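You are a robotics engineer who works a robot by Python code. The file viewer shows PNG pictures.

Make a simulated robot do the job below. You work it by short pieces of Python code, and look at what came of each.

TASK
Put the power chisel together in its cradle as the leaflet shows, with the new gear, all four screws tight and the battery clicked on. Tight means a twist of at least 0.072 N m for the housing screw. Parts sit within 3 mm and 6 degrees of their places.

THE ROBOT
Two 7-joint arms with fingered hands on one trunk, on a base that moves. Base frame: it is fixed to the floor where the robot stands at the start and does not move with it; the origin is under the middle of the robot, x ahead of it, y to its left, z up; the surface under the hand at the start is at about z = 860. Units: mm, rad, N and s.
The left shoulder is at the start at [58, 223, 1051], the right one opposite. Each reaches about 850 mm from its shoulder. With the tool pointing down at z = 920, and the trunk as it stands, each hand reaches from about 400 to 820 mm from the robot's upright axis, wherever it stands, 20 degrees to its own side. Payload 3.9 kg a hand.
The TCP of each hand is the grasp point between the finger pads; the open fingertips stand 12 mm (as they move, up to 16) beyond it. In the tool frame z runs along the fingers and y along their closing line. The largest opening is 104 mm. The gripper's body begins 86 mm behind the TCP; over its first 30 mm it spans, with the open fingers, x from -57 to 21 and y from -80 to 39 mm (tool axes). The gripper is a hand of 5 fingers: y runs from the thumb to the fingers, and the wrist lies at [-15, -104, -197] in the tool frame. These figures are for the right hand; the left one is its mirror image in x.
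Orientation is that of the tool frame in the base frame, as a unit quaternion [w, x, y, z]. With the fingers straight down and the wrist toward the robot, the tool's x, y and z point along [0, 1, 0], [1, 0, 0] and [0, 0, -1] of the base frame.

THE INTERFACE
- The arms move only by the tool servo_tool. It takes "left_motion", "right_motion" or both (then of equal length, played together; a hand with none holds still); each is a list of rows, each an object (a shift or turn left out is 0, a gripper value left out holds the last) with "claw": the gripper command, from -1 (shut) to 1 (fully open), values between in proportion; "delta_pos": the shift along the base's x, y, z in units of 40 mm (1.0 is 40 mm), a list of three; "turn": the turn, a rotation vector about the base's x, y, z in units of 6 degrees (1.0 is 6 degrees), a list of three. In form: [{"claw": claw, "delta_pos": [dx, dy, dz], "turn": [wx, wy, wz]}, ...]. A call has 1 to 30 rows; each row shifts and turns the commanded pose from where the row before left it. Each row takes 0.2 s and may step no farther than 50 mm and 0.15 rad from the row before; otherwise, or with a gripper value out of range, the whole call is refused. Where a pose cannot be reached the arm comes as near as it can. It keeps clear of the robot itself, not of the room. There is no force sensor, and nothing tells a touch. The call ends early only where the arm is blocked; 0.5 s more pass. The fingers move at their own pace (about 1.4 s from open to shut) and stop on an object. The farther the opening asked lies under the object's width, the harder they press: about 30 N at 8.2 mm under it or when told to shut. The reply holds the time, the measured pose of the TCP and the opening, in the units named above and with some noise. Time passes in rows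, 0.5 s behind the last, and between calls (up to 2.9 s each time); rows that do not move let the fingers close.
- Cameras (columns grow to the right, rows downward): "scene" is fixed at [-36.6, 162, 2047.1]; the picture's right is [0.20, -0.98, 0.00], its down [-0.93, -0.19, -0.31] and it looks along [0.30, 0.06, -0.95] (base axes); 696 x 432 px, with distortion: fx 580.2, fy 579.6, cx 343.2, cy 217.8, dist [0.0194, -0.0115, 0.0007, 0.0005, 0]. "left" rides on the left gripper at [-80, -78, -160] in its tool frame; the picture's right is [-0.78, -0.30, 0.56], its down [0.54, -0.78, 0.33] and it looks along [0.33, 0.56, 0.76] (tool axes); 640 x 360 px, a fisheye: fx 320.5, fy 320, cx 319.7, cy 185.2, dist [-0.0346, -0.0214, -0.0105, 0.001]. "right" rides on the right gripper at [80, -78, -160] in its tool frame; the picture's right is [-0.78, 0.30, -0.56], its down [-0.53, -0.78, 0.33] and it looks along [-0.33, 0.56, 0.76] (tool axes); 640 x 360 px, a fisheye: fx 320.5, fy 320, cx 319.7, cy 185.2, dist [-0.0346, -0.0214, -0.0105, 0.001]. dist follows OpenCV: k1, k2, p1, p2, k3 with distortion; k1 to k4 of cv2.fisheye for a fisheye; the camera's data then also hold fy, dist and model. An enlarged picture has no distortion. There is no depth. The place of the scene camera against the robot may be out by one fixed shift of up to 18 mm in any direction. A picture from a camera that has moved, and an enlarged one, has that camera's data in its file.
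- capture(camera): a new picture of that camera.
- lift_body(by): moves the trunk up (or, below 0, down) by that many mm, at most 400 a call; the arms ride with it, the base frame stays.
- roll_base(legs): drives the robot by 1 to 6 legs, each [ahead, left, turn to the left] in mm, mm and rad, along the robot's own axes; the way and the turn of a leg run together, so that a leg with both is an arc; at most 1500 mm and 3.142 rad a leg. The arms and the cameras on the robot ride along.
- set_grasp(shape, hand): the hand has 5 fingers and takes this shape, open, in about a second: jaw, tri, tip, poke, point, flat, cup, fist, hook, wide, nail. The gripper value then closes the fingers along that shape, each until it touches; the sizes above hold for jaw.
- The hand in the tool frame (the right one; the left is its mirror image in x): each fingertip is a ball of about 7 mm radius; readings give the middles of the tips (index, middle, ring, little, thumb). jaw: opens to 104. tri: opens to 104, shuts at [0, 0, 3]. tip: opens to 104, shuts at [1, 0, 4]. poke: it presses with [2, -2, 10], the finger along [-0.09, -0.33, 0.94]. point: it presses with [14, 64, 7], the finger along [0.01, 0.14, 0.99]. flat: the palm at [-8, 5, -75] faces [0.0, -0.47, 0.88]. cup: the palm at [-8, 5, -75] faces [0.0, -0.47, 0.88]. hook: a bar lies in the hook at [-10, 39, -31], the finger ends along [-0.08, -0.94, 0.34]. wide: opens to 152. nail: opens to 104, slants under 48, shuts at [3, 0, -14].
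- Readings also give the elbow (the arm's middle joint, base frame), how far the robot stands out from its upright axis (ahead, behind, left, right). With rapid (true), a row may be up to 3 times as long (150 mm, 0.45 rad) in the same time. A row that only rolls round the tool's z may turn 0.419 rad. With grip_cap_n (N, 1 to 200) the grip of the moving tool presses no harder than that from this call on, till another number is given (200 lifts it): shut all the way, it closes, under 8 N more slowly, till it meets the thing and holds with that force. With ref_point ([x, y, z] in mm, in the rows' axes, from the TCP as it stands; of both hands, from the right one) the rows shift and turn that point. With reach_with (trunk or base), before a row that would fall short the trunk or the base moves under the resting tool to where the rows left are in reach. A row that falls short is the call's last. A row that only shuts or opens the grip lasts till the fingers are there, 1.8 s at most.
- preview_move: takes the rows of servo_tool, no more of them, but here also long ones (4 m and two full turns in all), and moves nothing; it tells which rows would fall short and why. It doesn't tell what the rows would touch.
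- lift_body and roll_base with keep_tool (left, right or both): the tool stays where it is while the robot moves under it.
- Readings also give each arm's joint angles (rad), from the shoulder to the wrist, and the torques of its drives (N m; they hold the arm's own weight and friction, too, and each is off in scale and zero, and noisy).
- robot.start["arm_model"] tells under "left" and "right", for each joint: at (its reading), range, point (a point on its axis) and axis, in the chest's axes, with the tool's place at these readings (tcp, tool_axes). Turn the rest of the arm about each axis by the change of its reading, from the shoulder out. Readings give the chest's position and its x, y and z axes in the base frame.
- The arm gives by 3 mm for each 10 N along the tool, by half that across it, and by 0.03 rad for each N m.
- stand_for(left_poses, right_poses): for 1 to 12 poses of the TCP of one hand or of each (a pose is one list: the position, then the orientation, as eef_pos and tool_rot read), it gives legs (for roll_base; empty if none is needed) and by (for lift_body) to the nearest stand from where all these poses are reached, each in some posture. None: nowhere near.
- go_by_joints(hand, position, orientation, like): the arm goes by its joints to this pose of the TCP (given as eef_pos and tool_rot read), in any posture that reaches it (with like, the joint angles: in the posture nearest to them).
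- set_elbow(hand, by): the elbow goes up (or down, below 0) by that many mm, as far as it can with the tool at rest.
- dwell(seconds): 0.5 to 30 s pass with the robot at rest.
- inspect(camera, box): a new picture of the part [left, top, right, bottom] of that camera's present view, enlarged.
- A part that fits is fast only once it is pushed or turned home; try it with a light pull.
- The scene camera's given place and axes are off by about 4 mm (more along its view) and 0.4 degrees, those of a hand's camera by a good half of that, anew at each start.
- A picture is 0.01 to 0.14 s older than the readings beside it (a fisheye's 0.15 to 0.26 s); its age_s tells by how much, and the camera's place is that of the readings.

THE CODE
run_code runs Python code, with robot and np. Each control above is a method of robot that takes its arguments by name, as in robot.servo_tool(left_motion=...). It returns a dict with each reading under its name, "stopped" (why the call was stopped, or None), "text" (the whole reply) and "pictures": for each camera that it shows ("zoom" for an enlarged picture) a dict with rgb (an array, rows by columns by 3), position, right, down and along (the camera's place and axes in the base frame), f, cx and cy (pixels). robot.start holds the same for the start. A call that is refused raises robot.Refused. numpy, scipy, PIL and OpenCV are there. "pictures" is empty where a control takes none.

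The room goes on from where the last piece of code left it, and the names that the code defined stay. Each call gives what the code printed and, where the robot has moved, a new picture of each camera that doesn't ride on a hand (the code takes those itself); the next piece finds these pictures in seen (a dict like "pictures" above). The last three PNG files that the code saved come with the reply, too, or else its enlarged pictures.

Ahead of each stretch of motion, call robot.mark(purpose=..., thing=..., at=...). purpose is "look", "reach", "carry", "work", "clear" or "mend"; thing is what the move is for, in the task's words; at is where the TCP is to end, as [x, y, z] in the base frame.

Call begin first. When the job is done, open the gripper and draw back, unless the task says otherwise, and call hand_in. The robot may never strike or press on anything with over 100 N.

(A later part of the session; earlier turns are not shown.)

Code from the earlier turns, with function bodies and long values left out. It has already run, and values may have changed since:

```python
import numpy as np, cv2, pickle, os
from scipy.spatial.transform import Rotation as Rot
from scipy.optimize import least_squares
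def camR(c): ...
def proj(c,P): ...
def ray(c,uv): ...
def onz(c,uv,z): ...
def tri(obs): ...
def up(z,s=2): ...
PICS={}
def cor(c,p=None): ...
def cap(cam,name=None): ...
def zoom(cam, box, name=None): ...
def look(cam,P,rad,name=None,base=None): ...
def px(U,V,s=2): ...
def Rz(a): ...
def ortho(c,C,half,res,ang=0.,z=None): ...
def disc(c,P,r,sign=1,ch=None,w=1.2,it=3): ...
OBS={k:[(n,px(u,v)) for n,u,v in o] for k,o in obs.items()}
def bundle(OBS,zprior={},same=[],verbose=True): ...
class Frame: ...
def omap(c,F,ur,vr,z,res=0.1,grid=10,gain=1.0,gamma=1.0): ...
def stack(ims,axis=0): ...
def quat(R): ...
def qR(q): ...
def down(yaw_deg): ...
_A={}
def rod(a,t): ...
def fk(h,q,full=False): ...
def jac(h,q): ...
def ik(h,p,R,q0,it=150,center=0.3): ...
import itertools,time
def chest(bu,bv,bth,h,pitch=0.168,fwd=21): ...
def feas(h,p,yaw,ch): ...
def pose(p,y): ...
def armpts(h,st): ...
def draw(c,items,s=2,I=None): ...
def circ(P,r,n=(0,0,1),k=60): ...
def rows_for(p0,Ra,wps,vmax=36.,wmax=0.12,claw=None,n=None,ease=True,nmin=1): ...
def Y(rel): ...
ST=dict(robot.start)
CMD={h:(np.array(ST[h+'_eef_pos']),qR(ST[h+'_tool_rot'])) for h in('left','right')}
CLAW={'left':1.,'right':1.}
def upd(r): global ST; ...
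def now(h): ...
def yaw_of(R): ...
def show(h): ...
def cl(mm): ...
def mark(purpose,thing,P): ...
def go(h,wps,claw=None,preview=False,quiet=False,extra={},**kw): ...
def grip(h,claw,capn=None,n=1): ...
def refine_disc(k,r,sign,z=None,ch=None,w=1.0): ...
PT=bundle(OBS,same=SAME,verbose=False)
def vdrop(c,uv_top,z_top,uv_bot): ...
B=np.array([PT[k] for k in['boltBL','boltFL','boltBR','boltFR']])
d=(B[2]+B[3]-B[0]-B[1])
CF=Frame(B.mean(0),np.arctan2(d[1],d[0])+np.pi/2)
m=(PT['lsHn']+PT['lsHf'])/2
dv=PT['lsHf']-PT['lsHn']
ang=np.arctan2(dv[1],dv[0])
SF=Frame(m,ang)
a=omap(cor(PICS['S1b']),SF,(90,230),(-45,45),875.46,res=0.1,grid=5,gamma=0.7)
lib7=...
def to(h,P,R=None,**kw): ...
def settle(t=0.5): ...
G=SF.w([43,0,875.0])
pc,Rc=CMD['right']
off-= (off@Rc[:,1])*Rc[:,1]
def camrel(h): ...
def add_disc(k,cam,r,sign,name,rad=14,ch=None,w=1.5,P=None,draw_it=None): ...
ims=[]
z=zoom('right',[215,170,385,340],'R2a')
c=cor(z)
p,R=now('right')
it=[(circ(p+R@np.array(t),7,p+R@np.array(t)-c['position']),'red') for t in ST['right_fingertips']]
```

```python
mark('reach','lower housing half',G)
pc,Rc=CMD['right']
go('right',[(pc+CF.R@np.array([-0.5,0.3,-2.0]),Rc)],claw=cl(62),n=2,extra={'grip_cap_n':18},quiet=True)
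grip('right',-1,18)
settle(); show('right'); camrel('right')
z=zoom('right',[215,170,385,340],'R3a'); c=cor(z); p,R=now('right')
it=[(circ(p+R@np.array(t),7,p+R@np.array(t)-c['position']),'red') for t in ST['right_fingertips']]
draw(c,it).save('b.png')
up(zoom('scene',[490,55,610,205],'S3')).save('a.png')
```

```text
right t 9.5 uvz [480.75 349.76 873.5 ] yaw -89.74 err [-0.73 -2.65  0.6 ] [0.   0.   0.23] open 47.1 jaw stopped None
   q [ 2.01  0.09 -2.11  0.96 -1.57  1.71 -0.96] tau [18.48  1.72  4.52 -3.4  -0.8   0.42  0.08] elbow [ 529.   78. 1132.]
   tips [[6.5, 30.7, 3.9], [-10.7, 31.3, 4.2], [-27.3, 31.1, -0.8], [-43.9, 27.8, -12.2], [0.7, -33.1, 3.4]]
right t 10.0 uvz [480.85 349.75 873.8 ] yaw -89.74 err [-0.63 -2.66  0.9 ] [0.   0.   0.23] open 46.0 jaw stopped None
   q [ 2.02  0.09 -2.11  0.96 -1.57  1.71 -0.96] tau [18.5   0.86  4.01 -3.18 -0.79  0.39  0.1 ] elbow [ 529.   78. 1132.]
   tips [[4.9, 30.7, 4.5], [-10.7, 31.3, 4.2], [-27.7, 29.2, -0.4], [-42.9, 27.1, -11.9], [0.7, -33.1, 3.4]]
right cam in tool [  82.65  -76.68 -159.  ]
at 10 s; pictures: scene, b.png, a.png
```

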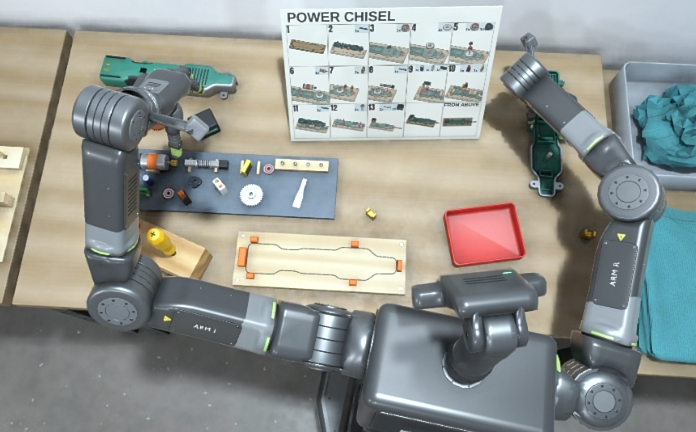

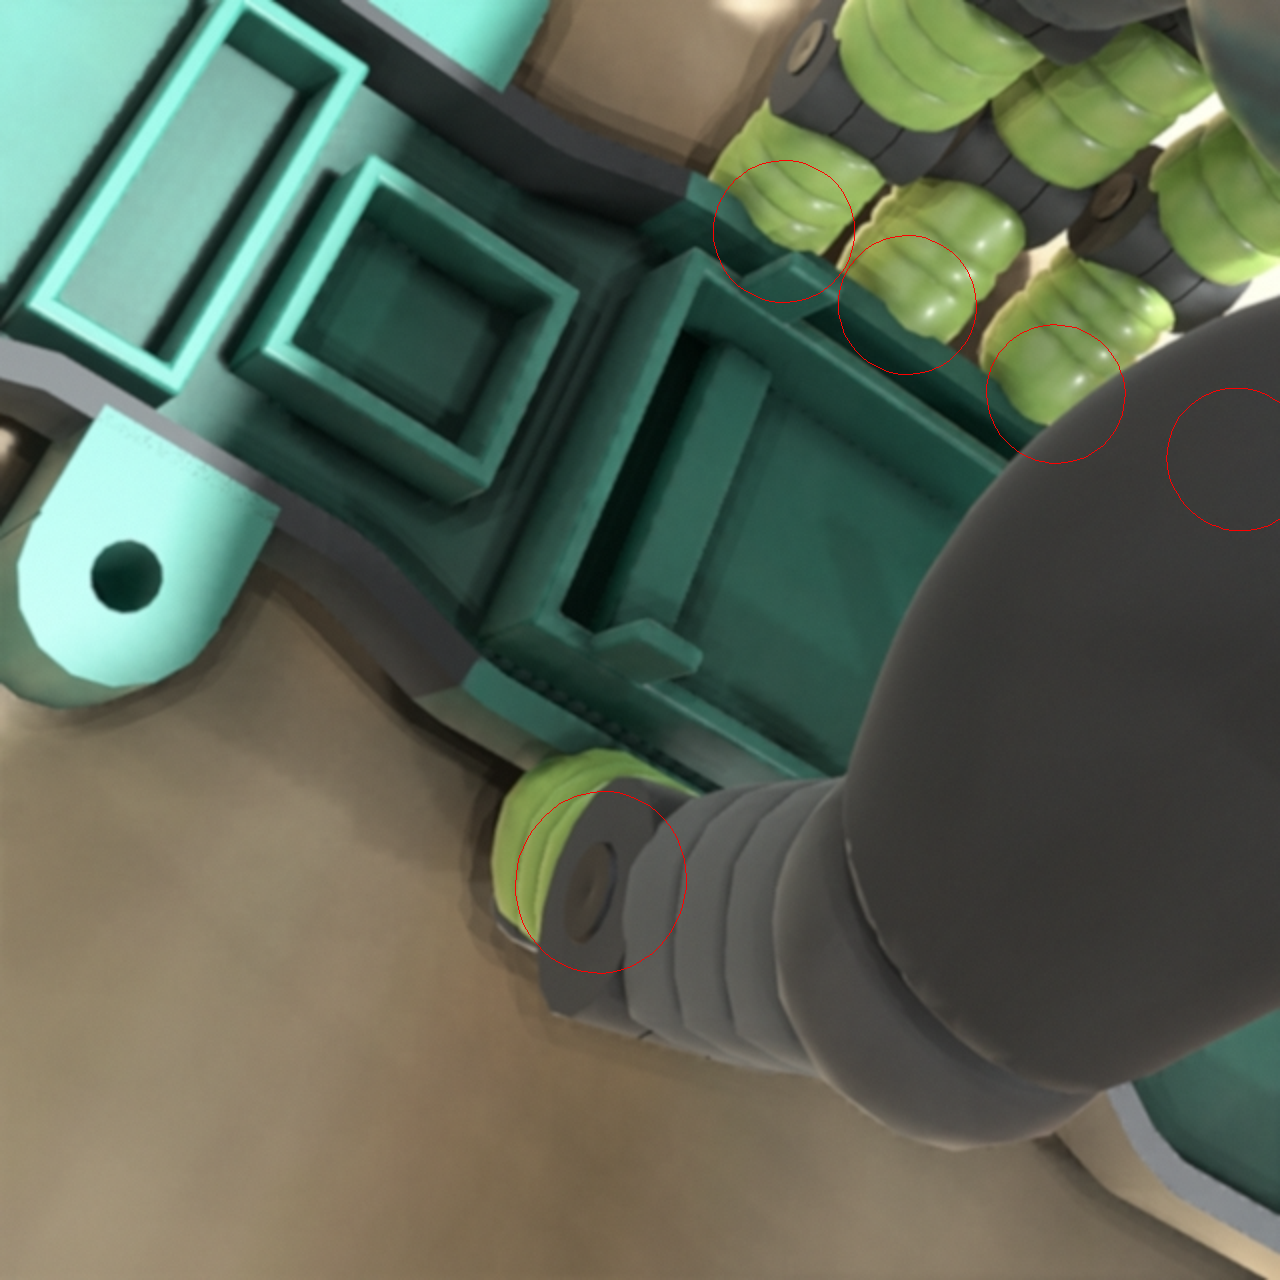

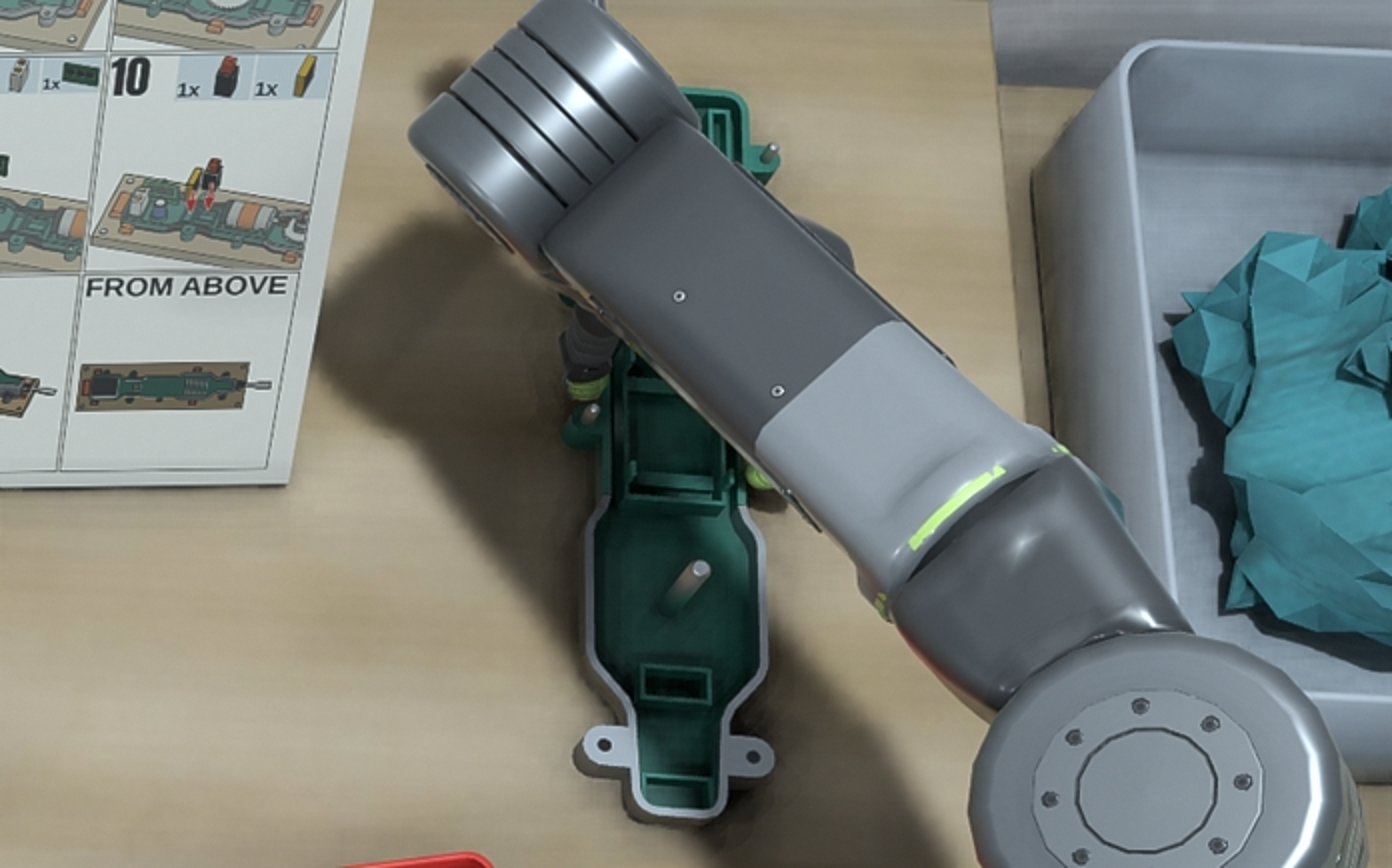

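```python
lib8=r'''
def bfk(h,Q):
    at,pt,ax,tcp,T,rg=_A[h]; N=len(Q); R=np.tile(np.eye(3),(N,1,1)); t=np.zeros((N,3)); Ps=np.zeros((N,7,3)); As=np.zeros((N,7,3))
    for i in range(7):
        Ps[:,i]=R@pt[i]+t; As[:,i]=R@ax[i]; a=ax[i]; K=np.array([[0,-a[2],a[1]],[a[2],0,-a[0]],[-a[1],a[0],0]]); d=Q[:,i]-at[i]
        Ri=np.eye(3)+np.sin(d)[:,None,None]*K+(1-np.cos(d))[:,None,None]*(K@K)
        t=np.einsum('nij,nj->ni',R,pt[i]-Ri@pt[i])+t; R=R@Ri
    return R@tcp+t,R@T,Ps,As
def bik(h,p,R,Q0=None,N=150,it=45,seed=0):
    rg=_A[h][5]; rs=np.random.RandomState(seed)
    Q=rg[:,0]+(rg[:,1]-rg[:,0])*(0.1+0.8*rs.rand(N,7)) if Q0 is None else np.array(Q0,float)
    for i in range(it):
        pc,Rc,Ps,As=bfk(h,Q); e=np.c_[(p-pc)/300,Rot.from_matrix(R@Rc.transpose(0,2,1)).as_rotvec()]
        J=np.concatenate([np.cross(As,pc[:,None]-Ps)/300,As],2).transpose(0,2,1)
        dq=np.einsum('nji,nj->ni',J,np.linalg.solve(J@J.transpose(0,2,1)+1e-3*np.eye(6),e[...,None])[...,0])
        Q=np.clip(Q+dq*np.minimum(1,0.5/np.maximum(np.abs(dq).max(1),1e-9))[:,None],rg[:,0],rg[:,1])
    ok=np.linalg.norm(e,axis=1)<4e-3
    return Q[ok]
HS=np.array([[15,-104,-197,46],[15,-85,-172,40],[15,-68,-150,40],[15,-50,-125,38],[15,-26,-93,42],[17,5,-65,40],[-80,-78,-162,22],[-55,-77,-160,14],[-30,-75,-158,14],[0,-45,-75,24],[0,-45,-45,16],[15,35,-45,30]],float)
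def spheres(h,Q,o,C):
    """centres in the cradle frame and radii"""
    pc,Rc,Ps,As=bfk(h,np.atleast_2d(Q)); S=[];r=[]
    for t in np.linspace(0,1,6)[:-1]: S.append(Ps[:,2]+(Ps[:,3]-Ps[:,2])*t); r.append(50)
    S.append(Ps[:,3]); r.append(62)
    S.append((Ps[:,3]+Ps[:,4])/2); r.append(48)
    for t in np.linspace(0,1,9)[:-1]: S.append(Ps[:,4]+(Ps[:,5]-Ps[:,4])*t); r.append(40)
    for x in HS:
        v=x[:3]*([1,1,1] if h=='left' else [-1,1,1]); S.append(pc+Rc@v); r.append(x[3])
    S=np.stack(S,1)@C.T+o
    return CF.l(S),np.array(r,float)
CYL={'red':(-368,19,27,1087),'yellow':(-291,-8,16,1055)}
def clearance(S,r,cyl=None):
    out=[]
    for k,(u,v,rad,top) in (CYL if cyl is None else cyl).items():
        dh=np.hypot(S[...,0]-u,S[...,1]-v)-rad; dz=S[...,2]-top
        out.append((np.where((dh<0)&(dz<0),np.maximum(dh,dz),np.hypot(np.maximum(dh,0),np.maximum(dz,0)))-r).min(-1))
    a=np.array([-84,273,862.]); e1=np.array([414,34,0.]); e2=np.array([-10,150,261.]); d=S-a
    s=np.clip(d@e1/(e1@e1),0,1); t=np.clip(d@e2/(e2@e2),0,1)
    out.append((np.linalg.norm(d-s[...,None]*e1-t[...,None]*e2,axis=-1)-r).min(-1))
    return np.min(out,0)
def jmargin(h,Q):
    rg=_A[h][5]; return np.minimum(Q-rg[:,0],rg[:,1]-Q).min(-1)
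def TR(yaw,pitch=0,roll=0):
    return Y(yaw)@Rot.from_rotvec([np.radians(-pitch),0,0]).as_matrix()@Rot.from_rotvec([0,np.radians(roll),0]).as_matrix()
def best(h,p,R,ch,N=150):
    o,C=ch; Q=bik(h,C.T@(CF.w(p)-o),C.T@R,N=N)
    if len(Q)==0: return None
    S,r=spheres(h,Q,o,C); c=clearance(S,r); m=jmargin(h,Q); sc=np.minimum(c/100,m); i=sc.argmax()
    return Q[i],c[i],m[i],S[i,5]
'''
open('lib.py','a').write(lib8); exec(lib8)
print(CF.R.T@TR(0,10)@np.array([15,-104,-197]))
LP={'brgA135':((-336,132,877),135,0),'brgA180':((-336,132,877),180,0),'cam60':((-282,162,879),60,0),'cam-90':((-282,162,879),-110,0),'motor0':((-378,200,890),0,0),'motor10':((-378,200,890),0,10),
 'cap90':((-381,157,890),90,0),'cap-110':((-381,157,890),-110,0),'pcb90':((-398,130,888),90,0),'pcb-90':((-398,130,888),-90,0),'pcb180':((-398,130,888),180,0),'sw43':((-305,120,890),43,0),'sw133':((-305,120,890),133,0),'plung':((-265,205,882),0,0),
 'rear0':((-137,-6,915),0,0),'rear90':((-120,20,910),90,0),'rear-90':((-120,20,910),-90,0),'rear180':((-120,20,910),180,0),'pin0':((68,0,920),0,0),'pin90':((68,0,920),90,0),'nose0':((145,0,900),0,0),'upper':((-375,415,890),-3,0),'batt':((-275,295,890),30,0),'drv':((-368,19,1065),-20,0),'bit':((-55,150,875),-103,0)}
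t=time.time()
for bu,bv,bt,hh in [(-50,-400,0,1270),(-50,-400,0,1180),(-150,-380,0,1230),(0,-400,20,1230)]:
    ch=chest(bu,bv,bt,hh,pitch=0.1); print((bu,bv,bt,hh),end=': ')
    for k,(p,y,pi) in LP.items():
        b=best('left',p,TR(y,pi),ch); print(k,'X' if b is None else '%.0f/%.2f'%(b[1],b[2]),end='; ')
    print()
print(time.time()-t)
```

```text
[ -15.   -136.63  175.95]
(-50, -400, 0, 1270): brgA135 23/0.27; brgA180 34/0.31; cam60 50/0.33; cam-90 42/0.41; motor0 7/0.08; motor10 -22/0.00; cap90 31/0.41; cap-110 63/0.53; pcb90 19/0.25; pcb-90 63/0.80; pcb180 20/0.27; sw43 9/0.20; sw133 25/0.35; plung 15/0.23; rear0 81/0.24; rear90 91/0.35; rear-90 36/0.44; rear180 97/0.51; pin0 76/0.34; pin90 X; nose0 71/0.16; upper X; batt 58/0.46; drv -4/0.00; bit 57/0.58; 
(-50, -400, 0, 1180): brgA135 23/0.29; brgA180 31/0.24; cam60 35/0.35; cam-90 33/0.34; motor0 6/0.08; motor10 -22/0.00; cap90 27/0.25; cap-110 68/0.50; pcb90 13/0.17; pcb-90 63/0.65; pcb180 20/0.22; sw43 9/0.34; sw133 25/0.30; plung 12/0.10; rear0 34/0.11; rear90 91/0.33; rear-90 36/0.36; rear180 65/0.47; pin0 59/0.34; pin90 X; nose0 54/0.14; upper X; batt 40/0.43; drv -4/0.00; bit 53/0.40; 
(-150, -380, 0, 1230): brgA135 23/0.23; brgA180 34/0.35; cam60 37/0.42; cam-90 47/0.72; motor0 8/0.74; motor10 -22/0.00; cap90 39/0.32; cap-110 85/0.68; pcb90 21/0.29; pcb-90 63/0.73; pcb180 20/0.34; sw43 9/0.36; sw133 25/0.35; plung 13/0.31; rear0 73/0.32; rear90 87/0.20; rear-90 34/0.46; rear180 49/0.45; pin0 12/0.06; pin90 X; nose0 X; upper X; batt 60/0.39; drv -4/0.00; bit 34/0.45; 
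(0, -400, 20, 1230): brgA135 X; brgA180 X; cam60 35/0.50; cam-90 X; motor0 -1/0.00; motor10 -27/0.56; cap90 28/0.29; cap-110 X; pcb90 17/0.17; pcb-90 X; pcb180 X; sw43 9/0.30; sw133 25/0.25; plung 18/0.14; rear0 81/0.37; rear90 91/0.20; rear-90 36/0.36; rear180 85/0.29; pin0 51/0.21; pin90 X; nose0 X; upper X; batt 47/0.09; drv -4/0.00; bit 64/0.02; 
10.218046426773071
at 10 s; pictures: none, as the robot has not moved
```

```python
lib9=r'''
def TR(yaw,pitch=0,roll=0):
    """pitch>0 brings the wrist over the TCP"""
    return Y(yaw)@Rot.from_rotvec([np.radians(pitch),0,0]).as_matrix()@Rot.from_rotvec([0,np.radians(roll),0]).as_matrix()
'''
open('lib.py','a').write(lib9); exec(lib9)
print(CF.R.T@TR(0,10)@np.array([15,-104,-197]))
c3=cor(PICS['R3a'])
mark('carry','lower housing half',CF.w([-22,0,890]))
pc,Rc=CMD['right']
go('right',[(pc+[0,0,25],Rc)],vmax=10)
settle(); show('right'); camrel('right')
a=up(PICS['R3a'],1); b=up(zoom('right',[215,170,385,340],'R4a'),1); stack([a,b],1).save('a.png')
up(cap('right','R4')).save('b.png')
```

```text
[-15.   -68.21 212.07]
right t 11.0 uvz [480.99 350.74 899.9 ] yaw -89.74 err [-0.49 -1.67  2.  ] [0.   0.   0.23] open 45.0 jaw stopped None
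   q [ 2.05  0.09 -2.1   0.95 -1.55  1.74 -0.99] tau [18.27  1.21  4.09 -3.8  -0.82  0.63  0.05] elbow [ 529.   77. 1145.]
   tips [[6.2, 31.4, 4.7], [-10.7, 31.3, 4.2], [-26.6, 27.9, 0.1], [-42.9, 27.1, -11.9], [0.2, -31.8, 2.9]]
right t 11.5 uvz [481.03 351.03 900.1 ] yaw -89.74 err [-0.45 -1.37  2.2 ] [0.   0.   0.23] open 45.0 jaw stopped None
   q [ 2.05  0.09 -2.1   0.95 -1.55  1.74 -0.99] tau [18.33  1.32  4.28 -3.78 -0.94  0.53  0.12] elbow [ 529.   73. 1149.]
   tips [[6.2, 31.4, 4.7], [-10.7, 31.3, 4.2], [-26.6, 27.9, 0.1], [-42.9, 27.1, -11.9], [0.2, -31.8, 2.9]]
right cam in tool [  81.21  -77.19 -160.5 ]
at 12 s; pictures: scene, a.png, b.png
```

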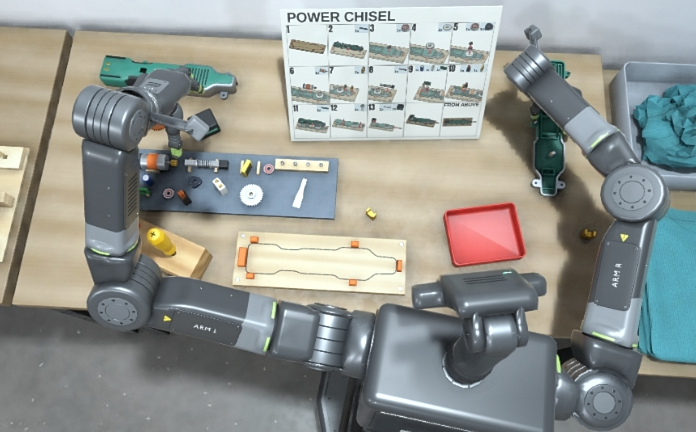

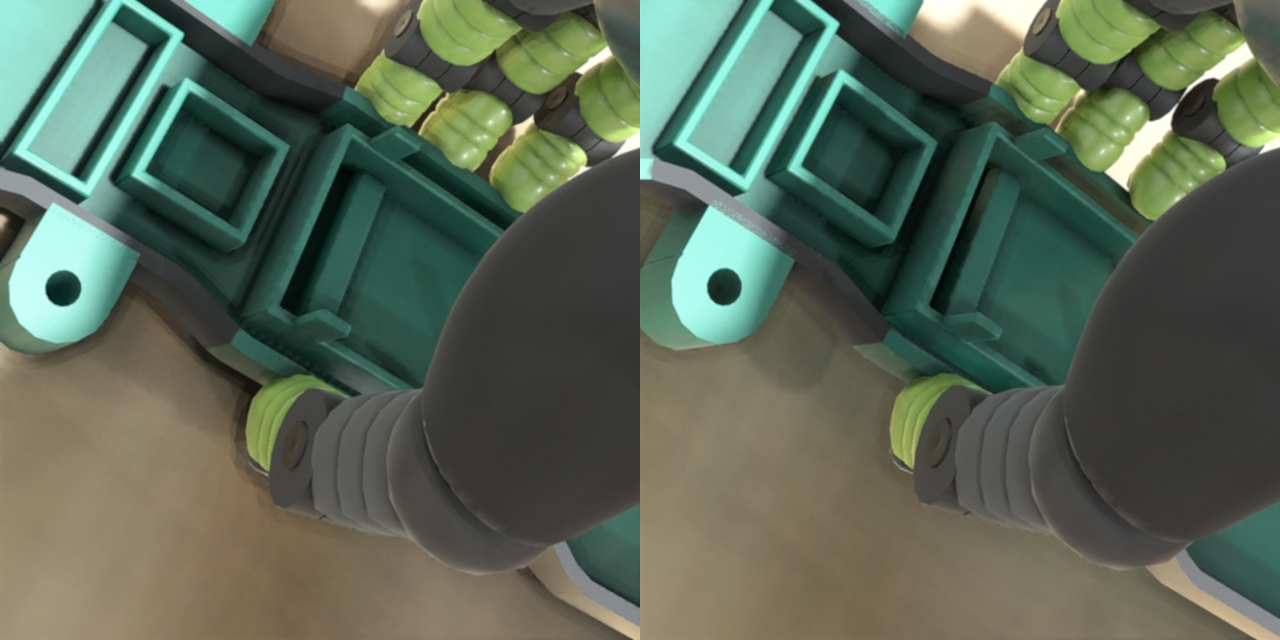

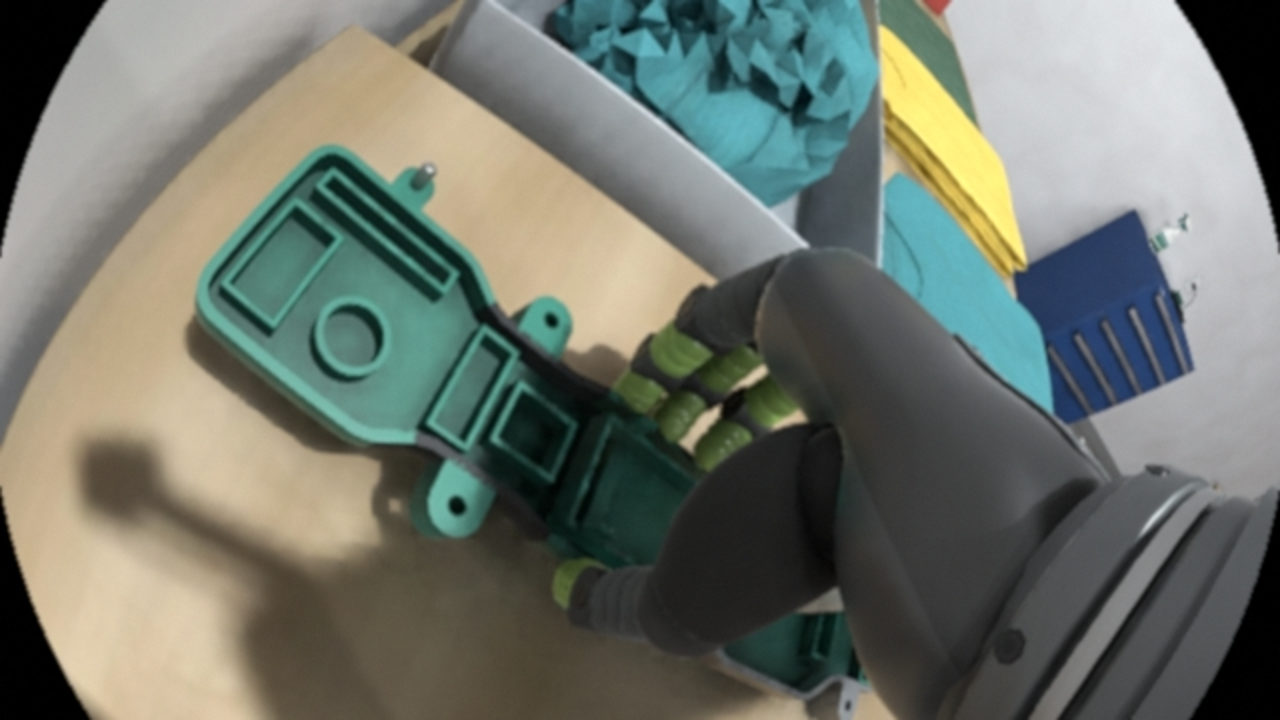

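```python
up(zoom('scene',[490,55,610,205],'S4')).save('a.png')
up(zoom('right',[90,65,300,275],'R4b')).save('b.png')
up(zoom('right',[370,280,450,360],'R4c')).save('c.png')
```

```text
at 12 s; pictures: a.png, b.png, c.png
```

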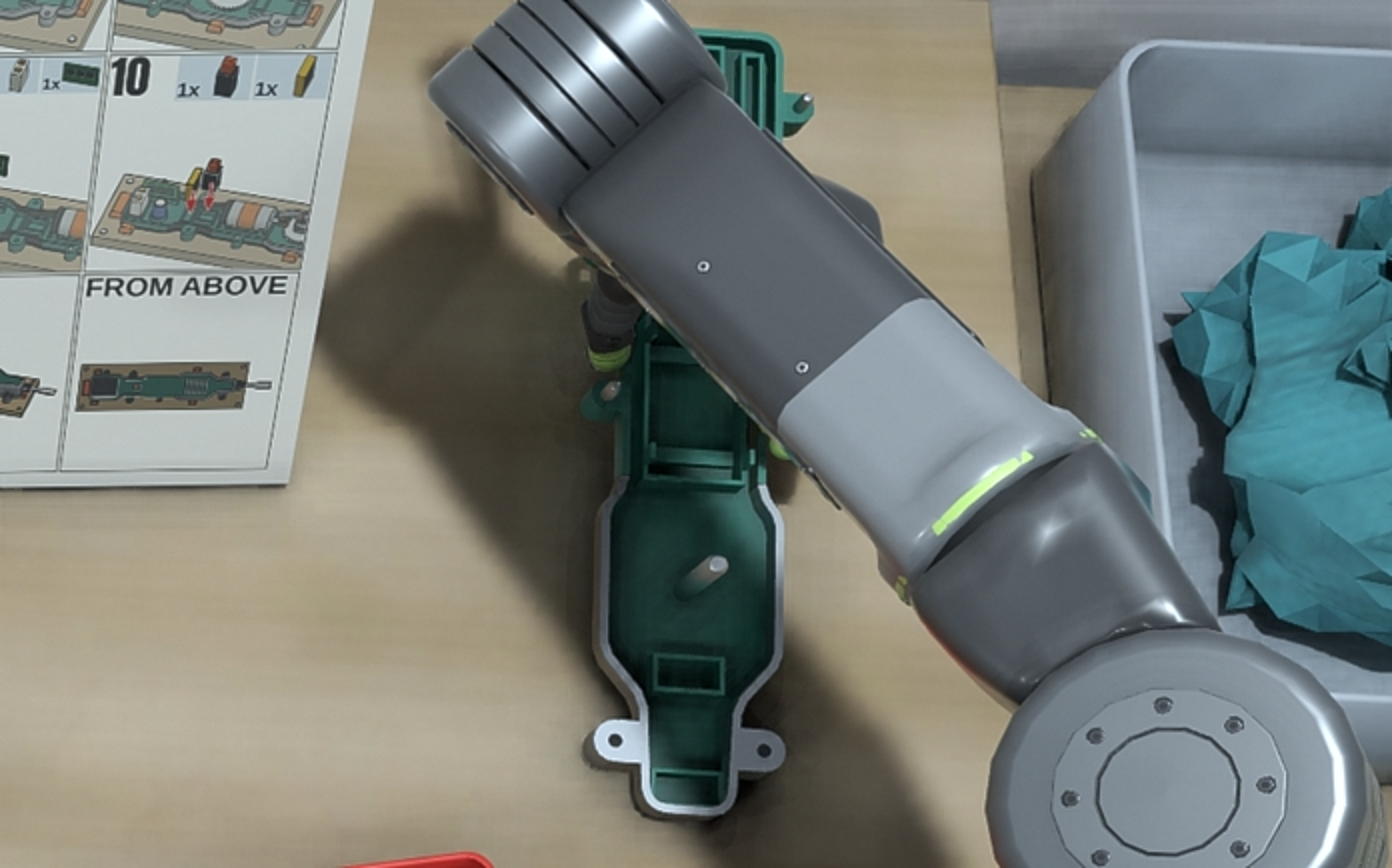

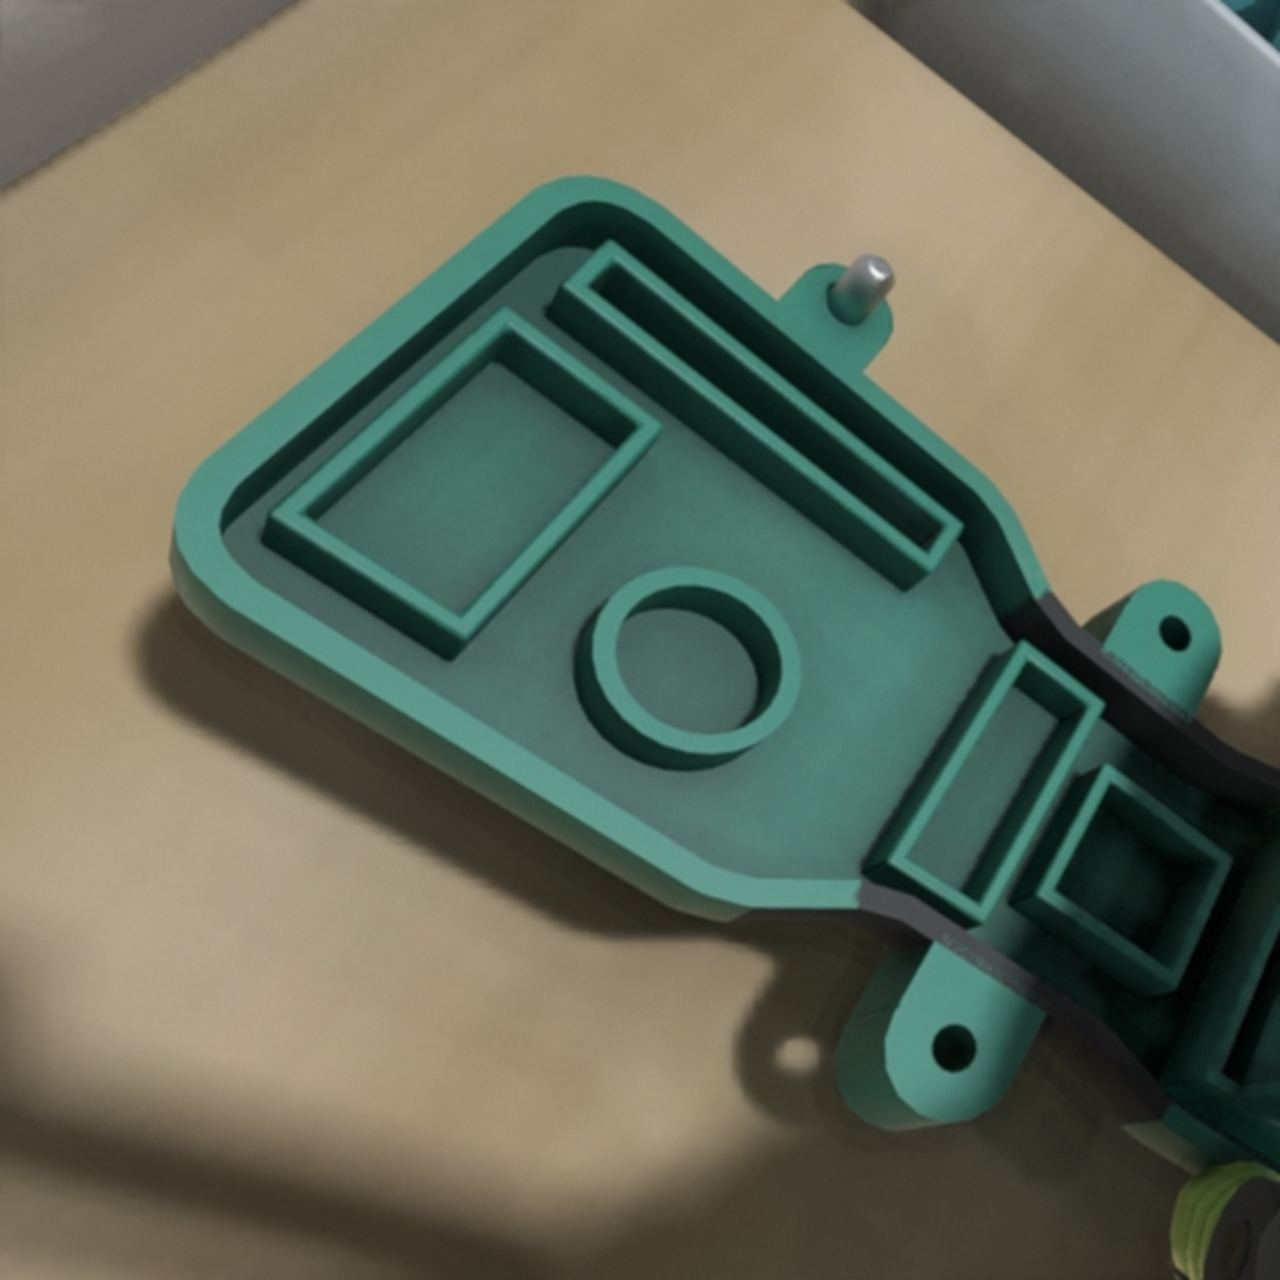

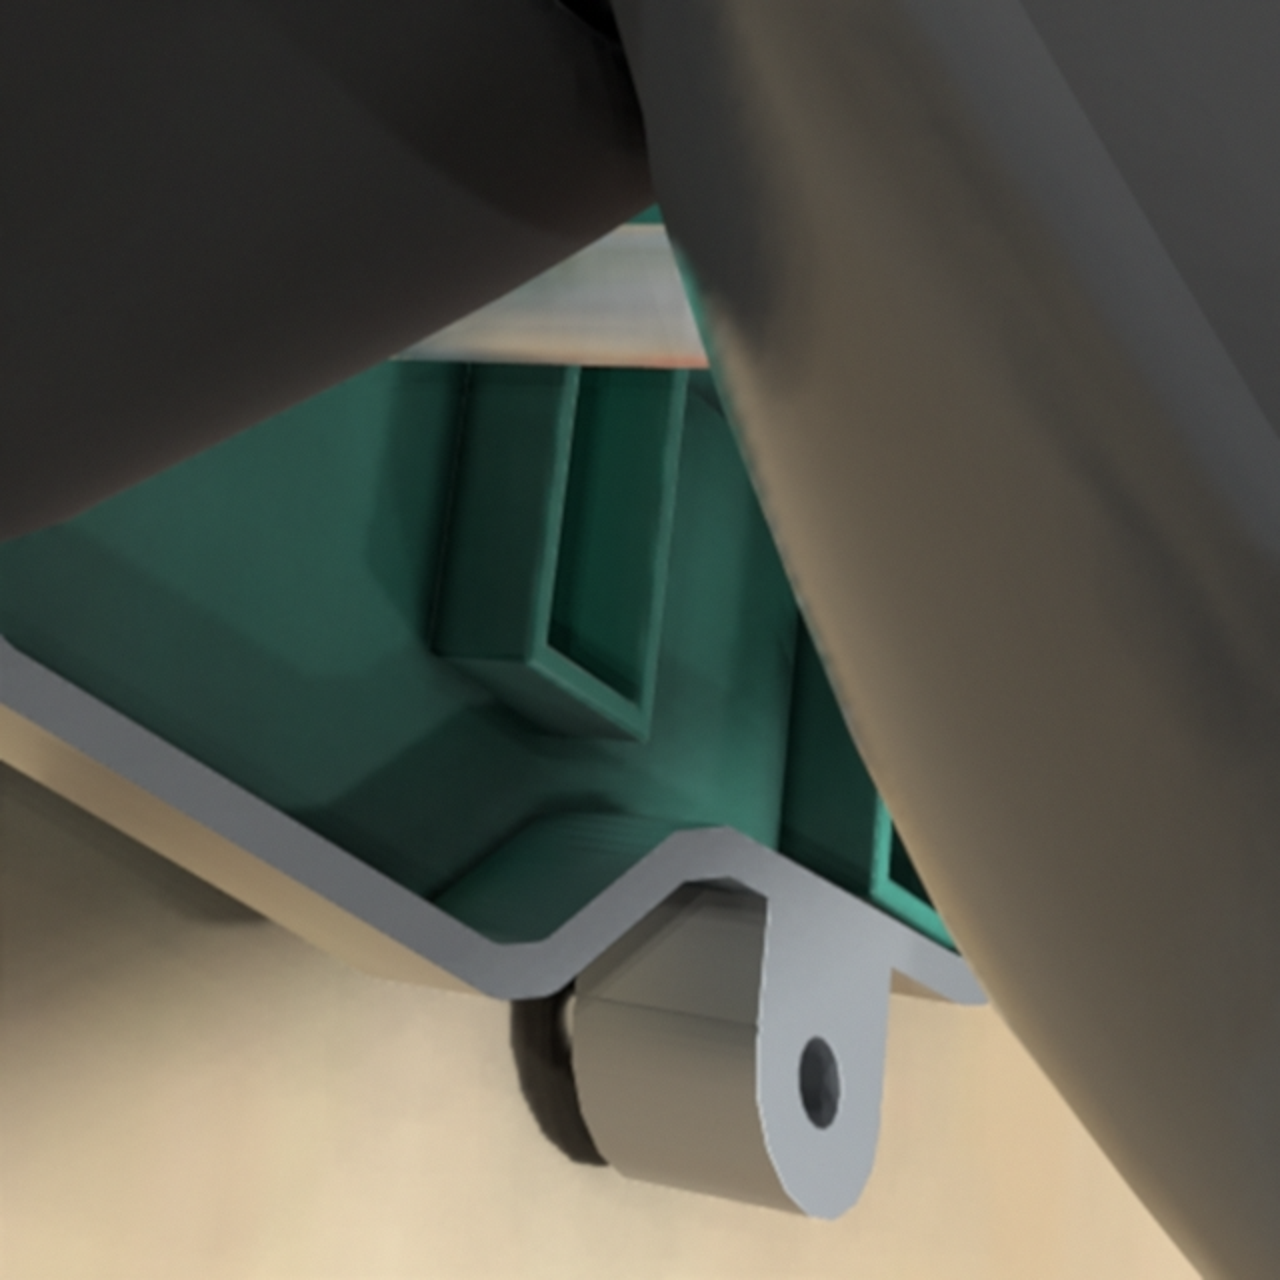

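```python
lib10=r'''
def fitpose(obs,R,t):
    """obs: (camera, model point, pixel)"""
    def f(x):
        Rr=Rot.from_rotvec(x[:3]).as_matrix()@R
        return np.concatenate([proj(c,Rr@np.asarray(m,float)+t+x[3:])-uv for c,m,uv in obs])
    s=least_squares(f,np.zeros(6),loss='soft_l1',x_scale=[.01]*3+[1]*3)
    return Rot.from_rotvec(s.x[:3]).as_matrix()@R,t+s.x[3:],f(s.x).reshape(-1,2)
def eul(R,ref=None): return np.degrees(Rot.from_matrix((CF.R if ref is None else ref).T@R).as_euler('ZYX'))
'''
open('lib.py','a').write(lib10); exec(lib10)
LSM={'Hn':(0,-32.1,14),'Hf':(0,32.1,14),'Pf':(-57.1,38.3,23),'Pn':(63.2,-33.1,23),'Fn':(197.6,-27.6,14),'Ff':(197.6,27.6,14),'Ring':(-45.4,-9.9,10.2)}
o=[('R4b','Hn',954,1048),('R4b','Hf',1175,633),('R4b','Pf',877,266),('R4b','Ring',696,660),('R4c','Fn',819,1082),('S4','Fn',615,740),('S4','Ff',764,751),('S4','Pf',807,98),('S4','Pn',614,386)]
R,t,res=fitpose([(cor(PICS[n]),LSM[k],px(u,v)) for n,k,u,v in o],SF.R,SF.w([0,0,880]))
print(eul(R,SF.R),SF.l(t),res)
for m in[(-87,0,0),(43,0,0),(220,0,0)]: print(m,SF.l(R@np.array(m)+t))
p,Rt=now('right')
for tp in ST['right_fingertips']: print(R.T@(p+Rt@np.array(tp)-t))
```

```text
[-1.04  8.07 -0.32] [ -1.13   0.43 893.49] [[ 0.31 -0.19]
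 [ 0.25 -0.39]
 [ 0.42  0.93]
 [-0.84  0.07]
 [ 0.05 -0.16]
 [-0.53 -0.05]
 [-0.54 -0.39]
 [ 0.25 -0.58]
 [-0.16 -0.14]]
(-87, 0, 0) [-87.26   1.99 905.71]
(43, 0, 0) [ 41.43  -0.34 887.46]
(220, 0, 0) [216.65  -3.5  862.61]
[38.69 30.67  7.58]
[55.35 30.91 10.45]
[70.58 27.82 16.74]
[85.05 27.29 30.9 ]
[ 45.7  -32.4   10.05]
at 12 s; pictures: none, as the robot has not moved
```

```python
mark('mend','lower housing half',SF.w([80,0,874]))
pc,Rc=CMD['right']
go('right',[(pc+[0,0,-25],Rc)],vmax=9,quiet=True)
r=upd(robot.set_grasp(shape='tri',hand='right')); CLAW['right']=1.
settle(); show('right'); camrel('right')
up(cap('right','R5')).save('b.png')
ims=[]
Qn=add_disc('tmpn','right',2.6,-1,'R5n',P=PT['lsHn'],w=3.5,draw_it=ims); Qf=add_disc('tmpf','right',2.6,-1,'R5f',P=PT['lsHf'],w=3.5,draw_it=ims)
OBS.pop('tmpn');OBS.pop('tmpf')
stack(ims,1).save('a.png')
```

```text
right t 14.2 uvz [480.64 352.51 874.8 ] yaw -89.85 err [-0.85  0.1   1.9 ] [-0.01 -0.11  0.12] open 97.3 tri stopped None
   q [ 2.01  0.09 -2.11  0.96 -1.57  1.71 -0.96] tau [18.3   2.    3.98 -2.92 -0.67  0.42  0.11] elbow [ 528.   76. 1131.]
   tips [[7.9, 55.3, 3.6], [-8.7, 58.4, 3.9], [-25.5, -8.5, -55.6], [-35.7, -7.9, -61.5], [-0.1, -59.3, 1.8]]
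right cam in tool [  80.32  -75.62 -160.66]
tmpn R5n r 2.69 res 0.007 off [2.32 1.35 0.  ] f 2387.5
tmpf R5f r 3.82 res 0.409 off [-2.73  1.8   0.  ] f 2387.5
at 16 s; pictures: scene, b.png, a.png
```

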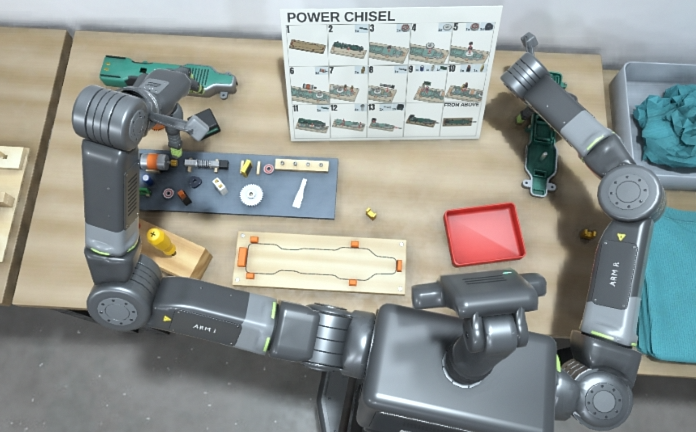

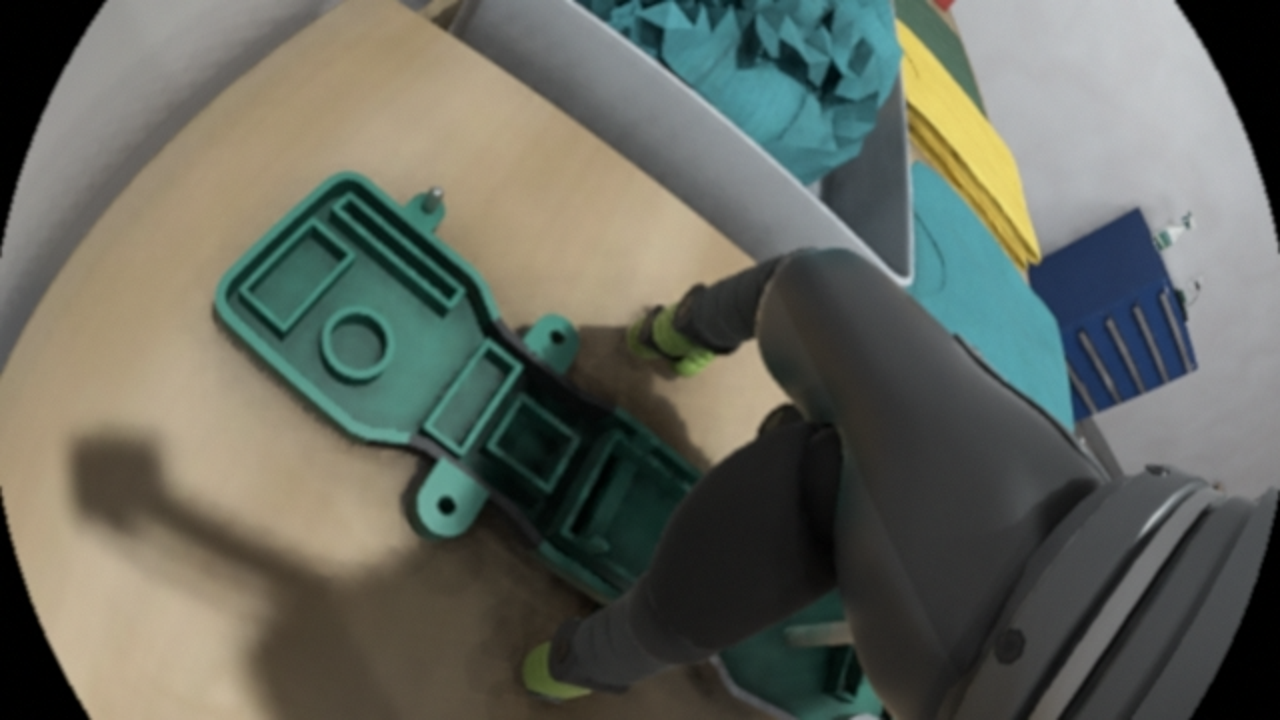

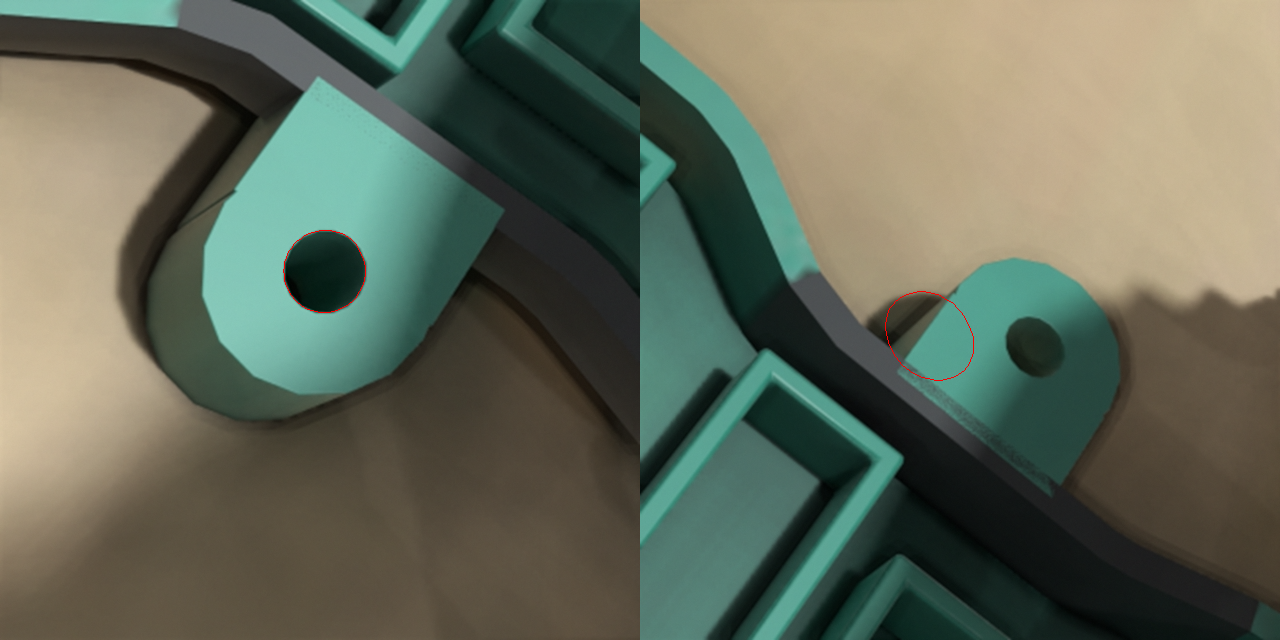

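```python
z=zoom('scene',[490,55,610,205],'S5'); up(z).save('a.png')
Qf=onz(cor(PICS['R5f']),np.array([395.,347]),875.46); Qf,r_,res=disc(cor(PICS['R5f']),Qf,2.65,-1); print(r_,res)
m=(Qn+Qf)/2; dv=Qf-Qn; SF2=Frame(m,np.arctan2(dv[1],dv[0])); print(CF.l(m),np.degrees(SF2.ang-CF.ang),np.linalg.norm(dv))
for k in('Fn','Ff'):
    P=SF2.w(np.array(LSM[k])+[0,0,861.46]); z=look('scene',P,20); Q,r_,res=disc(cor(z),P,2.5,-1,w=2); print(k,SF2.l(Q),r_,res)
```

```text
2.6631520286212256 0.023253739105154825
[484.14 393.65 875.46] -96.69615547841536 64.43302443771194
Fn [197.64 -27.96 875.46] 2.6964320996380597 0.036794047361288884
Ff [197.63  27.25 875.46] 2.6777242376913732 0.03619817552125504
at 20 s; pictures: a.png
```

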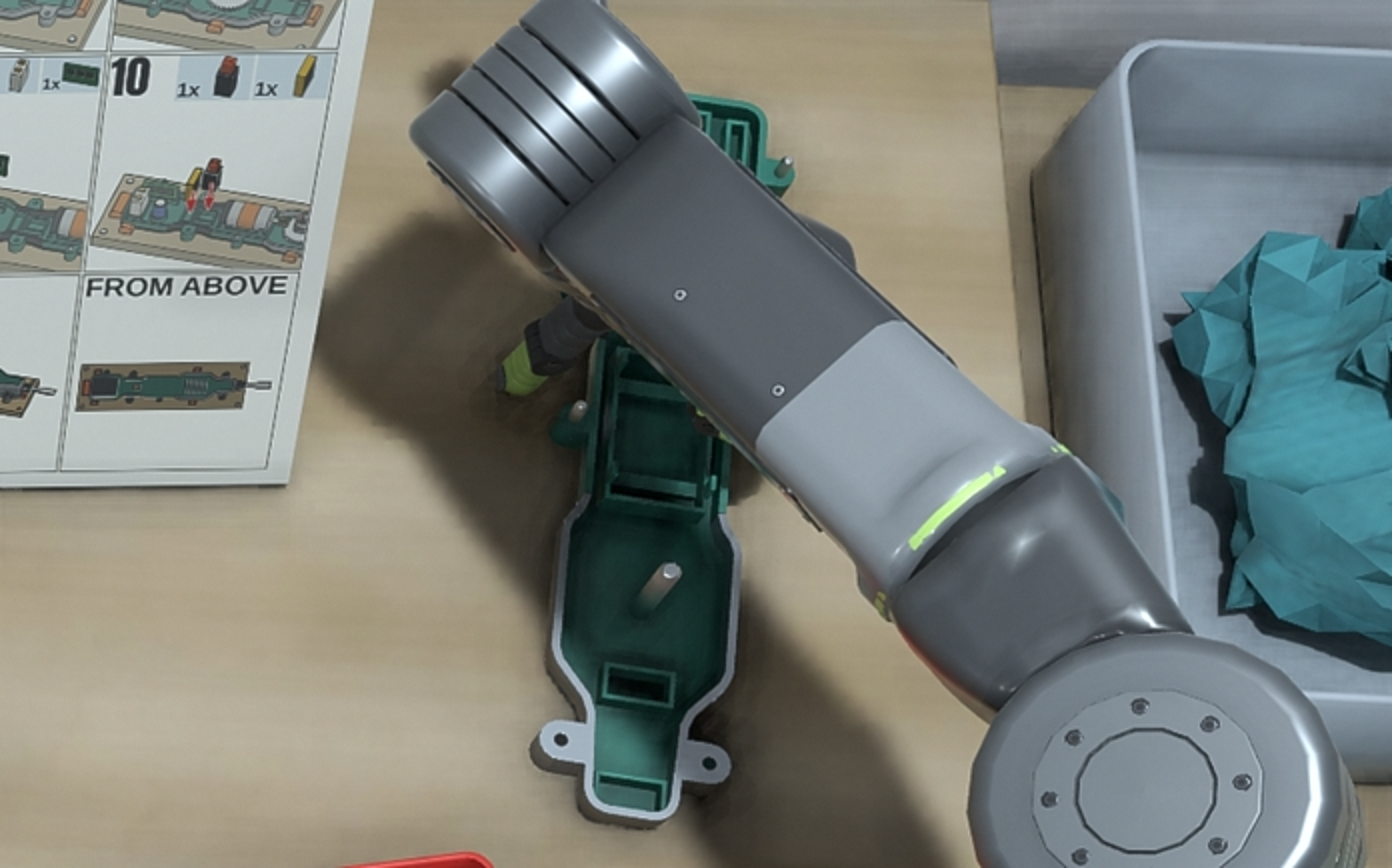

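```python
G=SF2.w([80,0,874]); pc,Rc=CMD['right']
mark('mend','lower housing half',G)
go('right',[(np.r_[G[:2]+(CF.R@[0.3,-0.3,0])[:2],pc[2]-0.5],Y(-96.8))],vmax=16,quiet=True)
grip('right',-1,22)
p,Rt=now('right')
mark('carry','lower housing half',CF.w([15,0,890]))
go('right',[(CMD['right'][0]+[0,0,22],CMD['right'][1])],vmax=10,quiet=True)
settle(); show('right'); camrel('right')
up(zoom('scene',[490,55,610,205],'S6')).save('a.png')
up(cap('right','R6')).save('b.png')
```

```text
right t 24.1 uvz [475.2  312.98 872.8 ] yaw -96.86 err [ 0.09 -0.92  0.4 ] [-0.11  0.01 -0.06] open 51.1 tri stopped None
   q [ 2.04  0.15 -2.09  1.13 -1.51  1.78 -0.74] tau [17.1   1.26  5.06 -2.42 -0.53  0.45  0.05] elbow [ 548.   75. 1145.]
   tips [[8.8, 29.0, 3.8], [-8.5, 31.1, 4.4], [-25.2, -7.2, -55.4], [-35.7, -7.9, -61.5], [-0.4, -37.4, 3.4]]
right t 25.9 uvz [473.77 312.17 895.1 ] yaw -96.86 err [-1.34 -1.73  0.7 ] [-0.11  0.01 -0.06] open 43.6 tri stopped None
   q [ 2.08  0.15 -2.07  1.13 -1.5   1.81 -0.77] tau [17.61  1.33  4.53 -3.75 -0.79  0.55  0.12] elbow [ 545.   70. 1153.]
   tips [[8.3, 29.0, 4.1], [-8.7, 28.6, 2.9], [-24.7, -4.7, -66.0], [-36.5, -6.4, -69.9], [-0.4, -35.1, 3.2]]
right cam in tool [  81.07  -75.73 -160.16]
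at 26 s; pictures: scene, a.png, b.png
```

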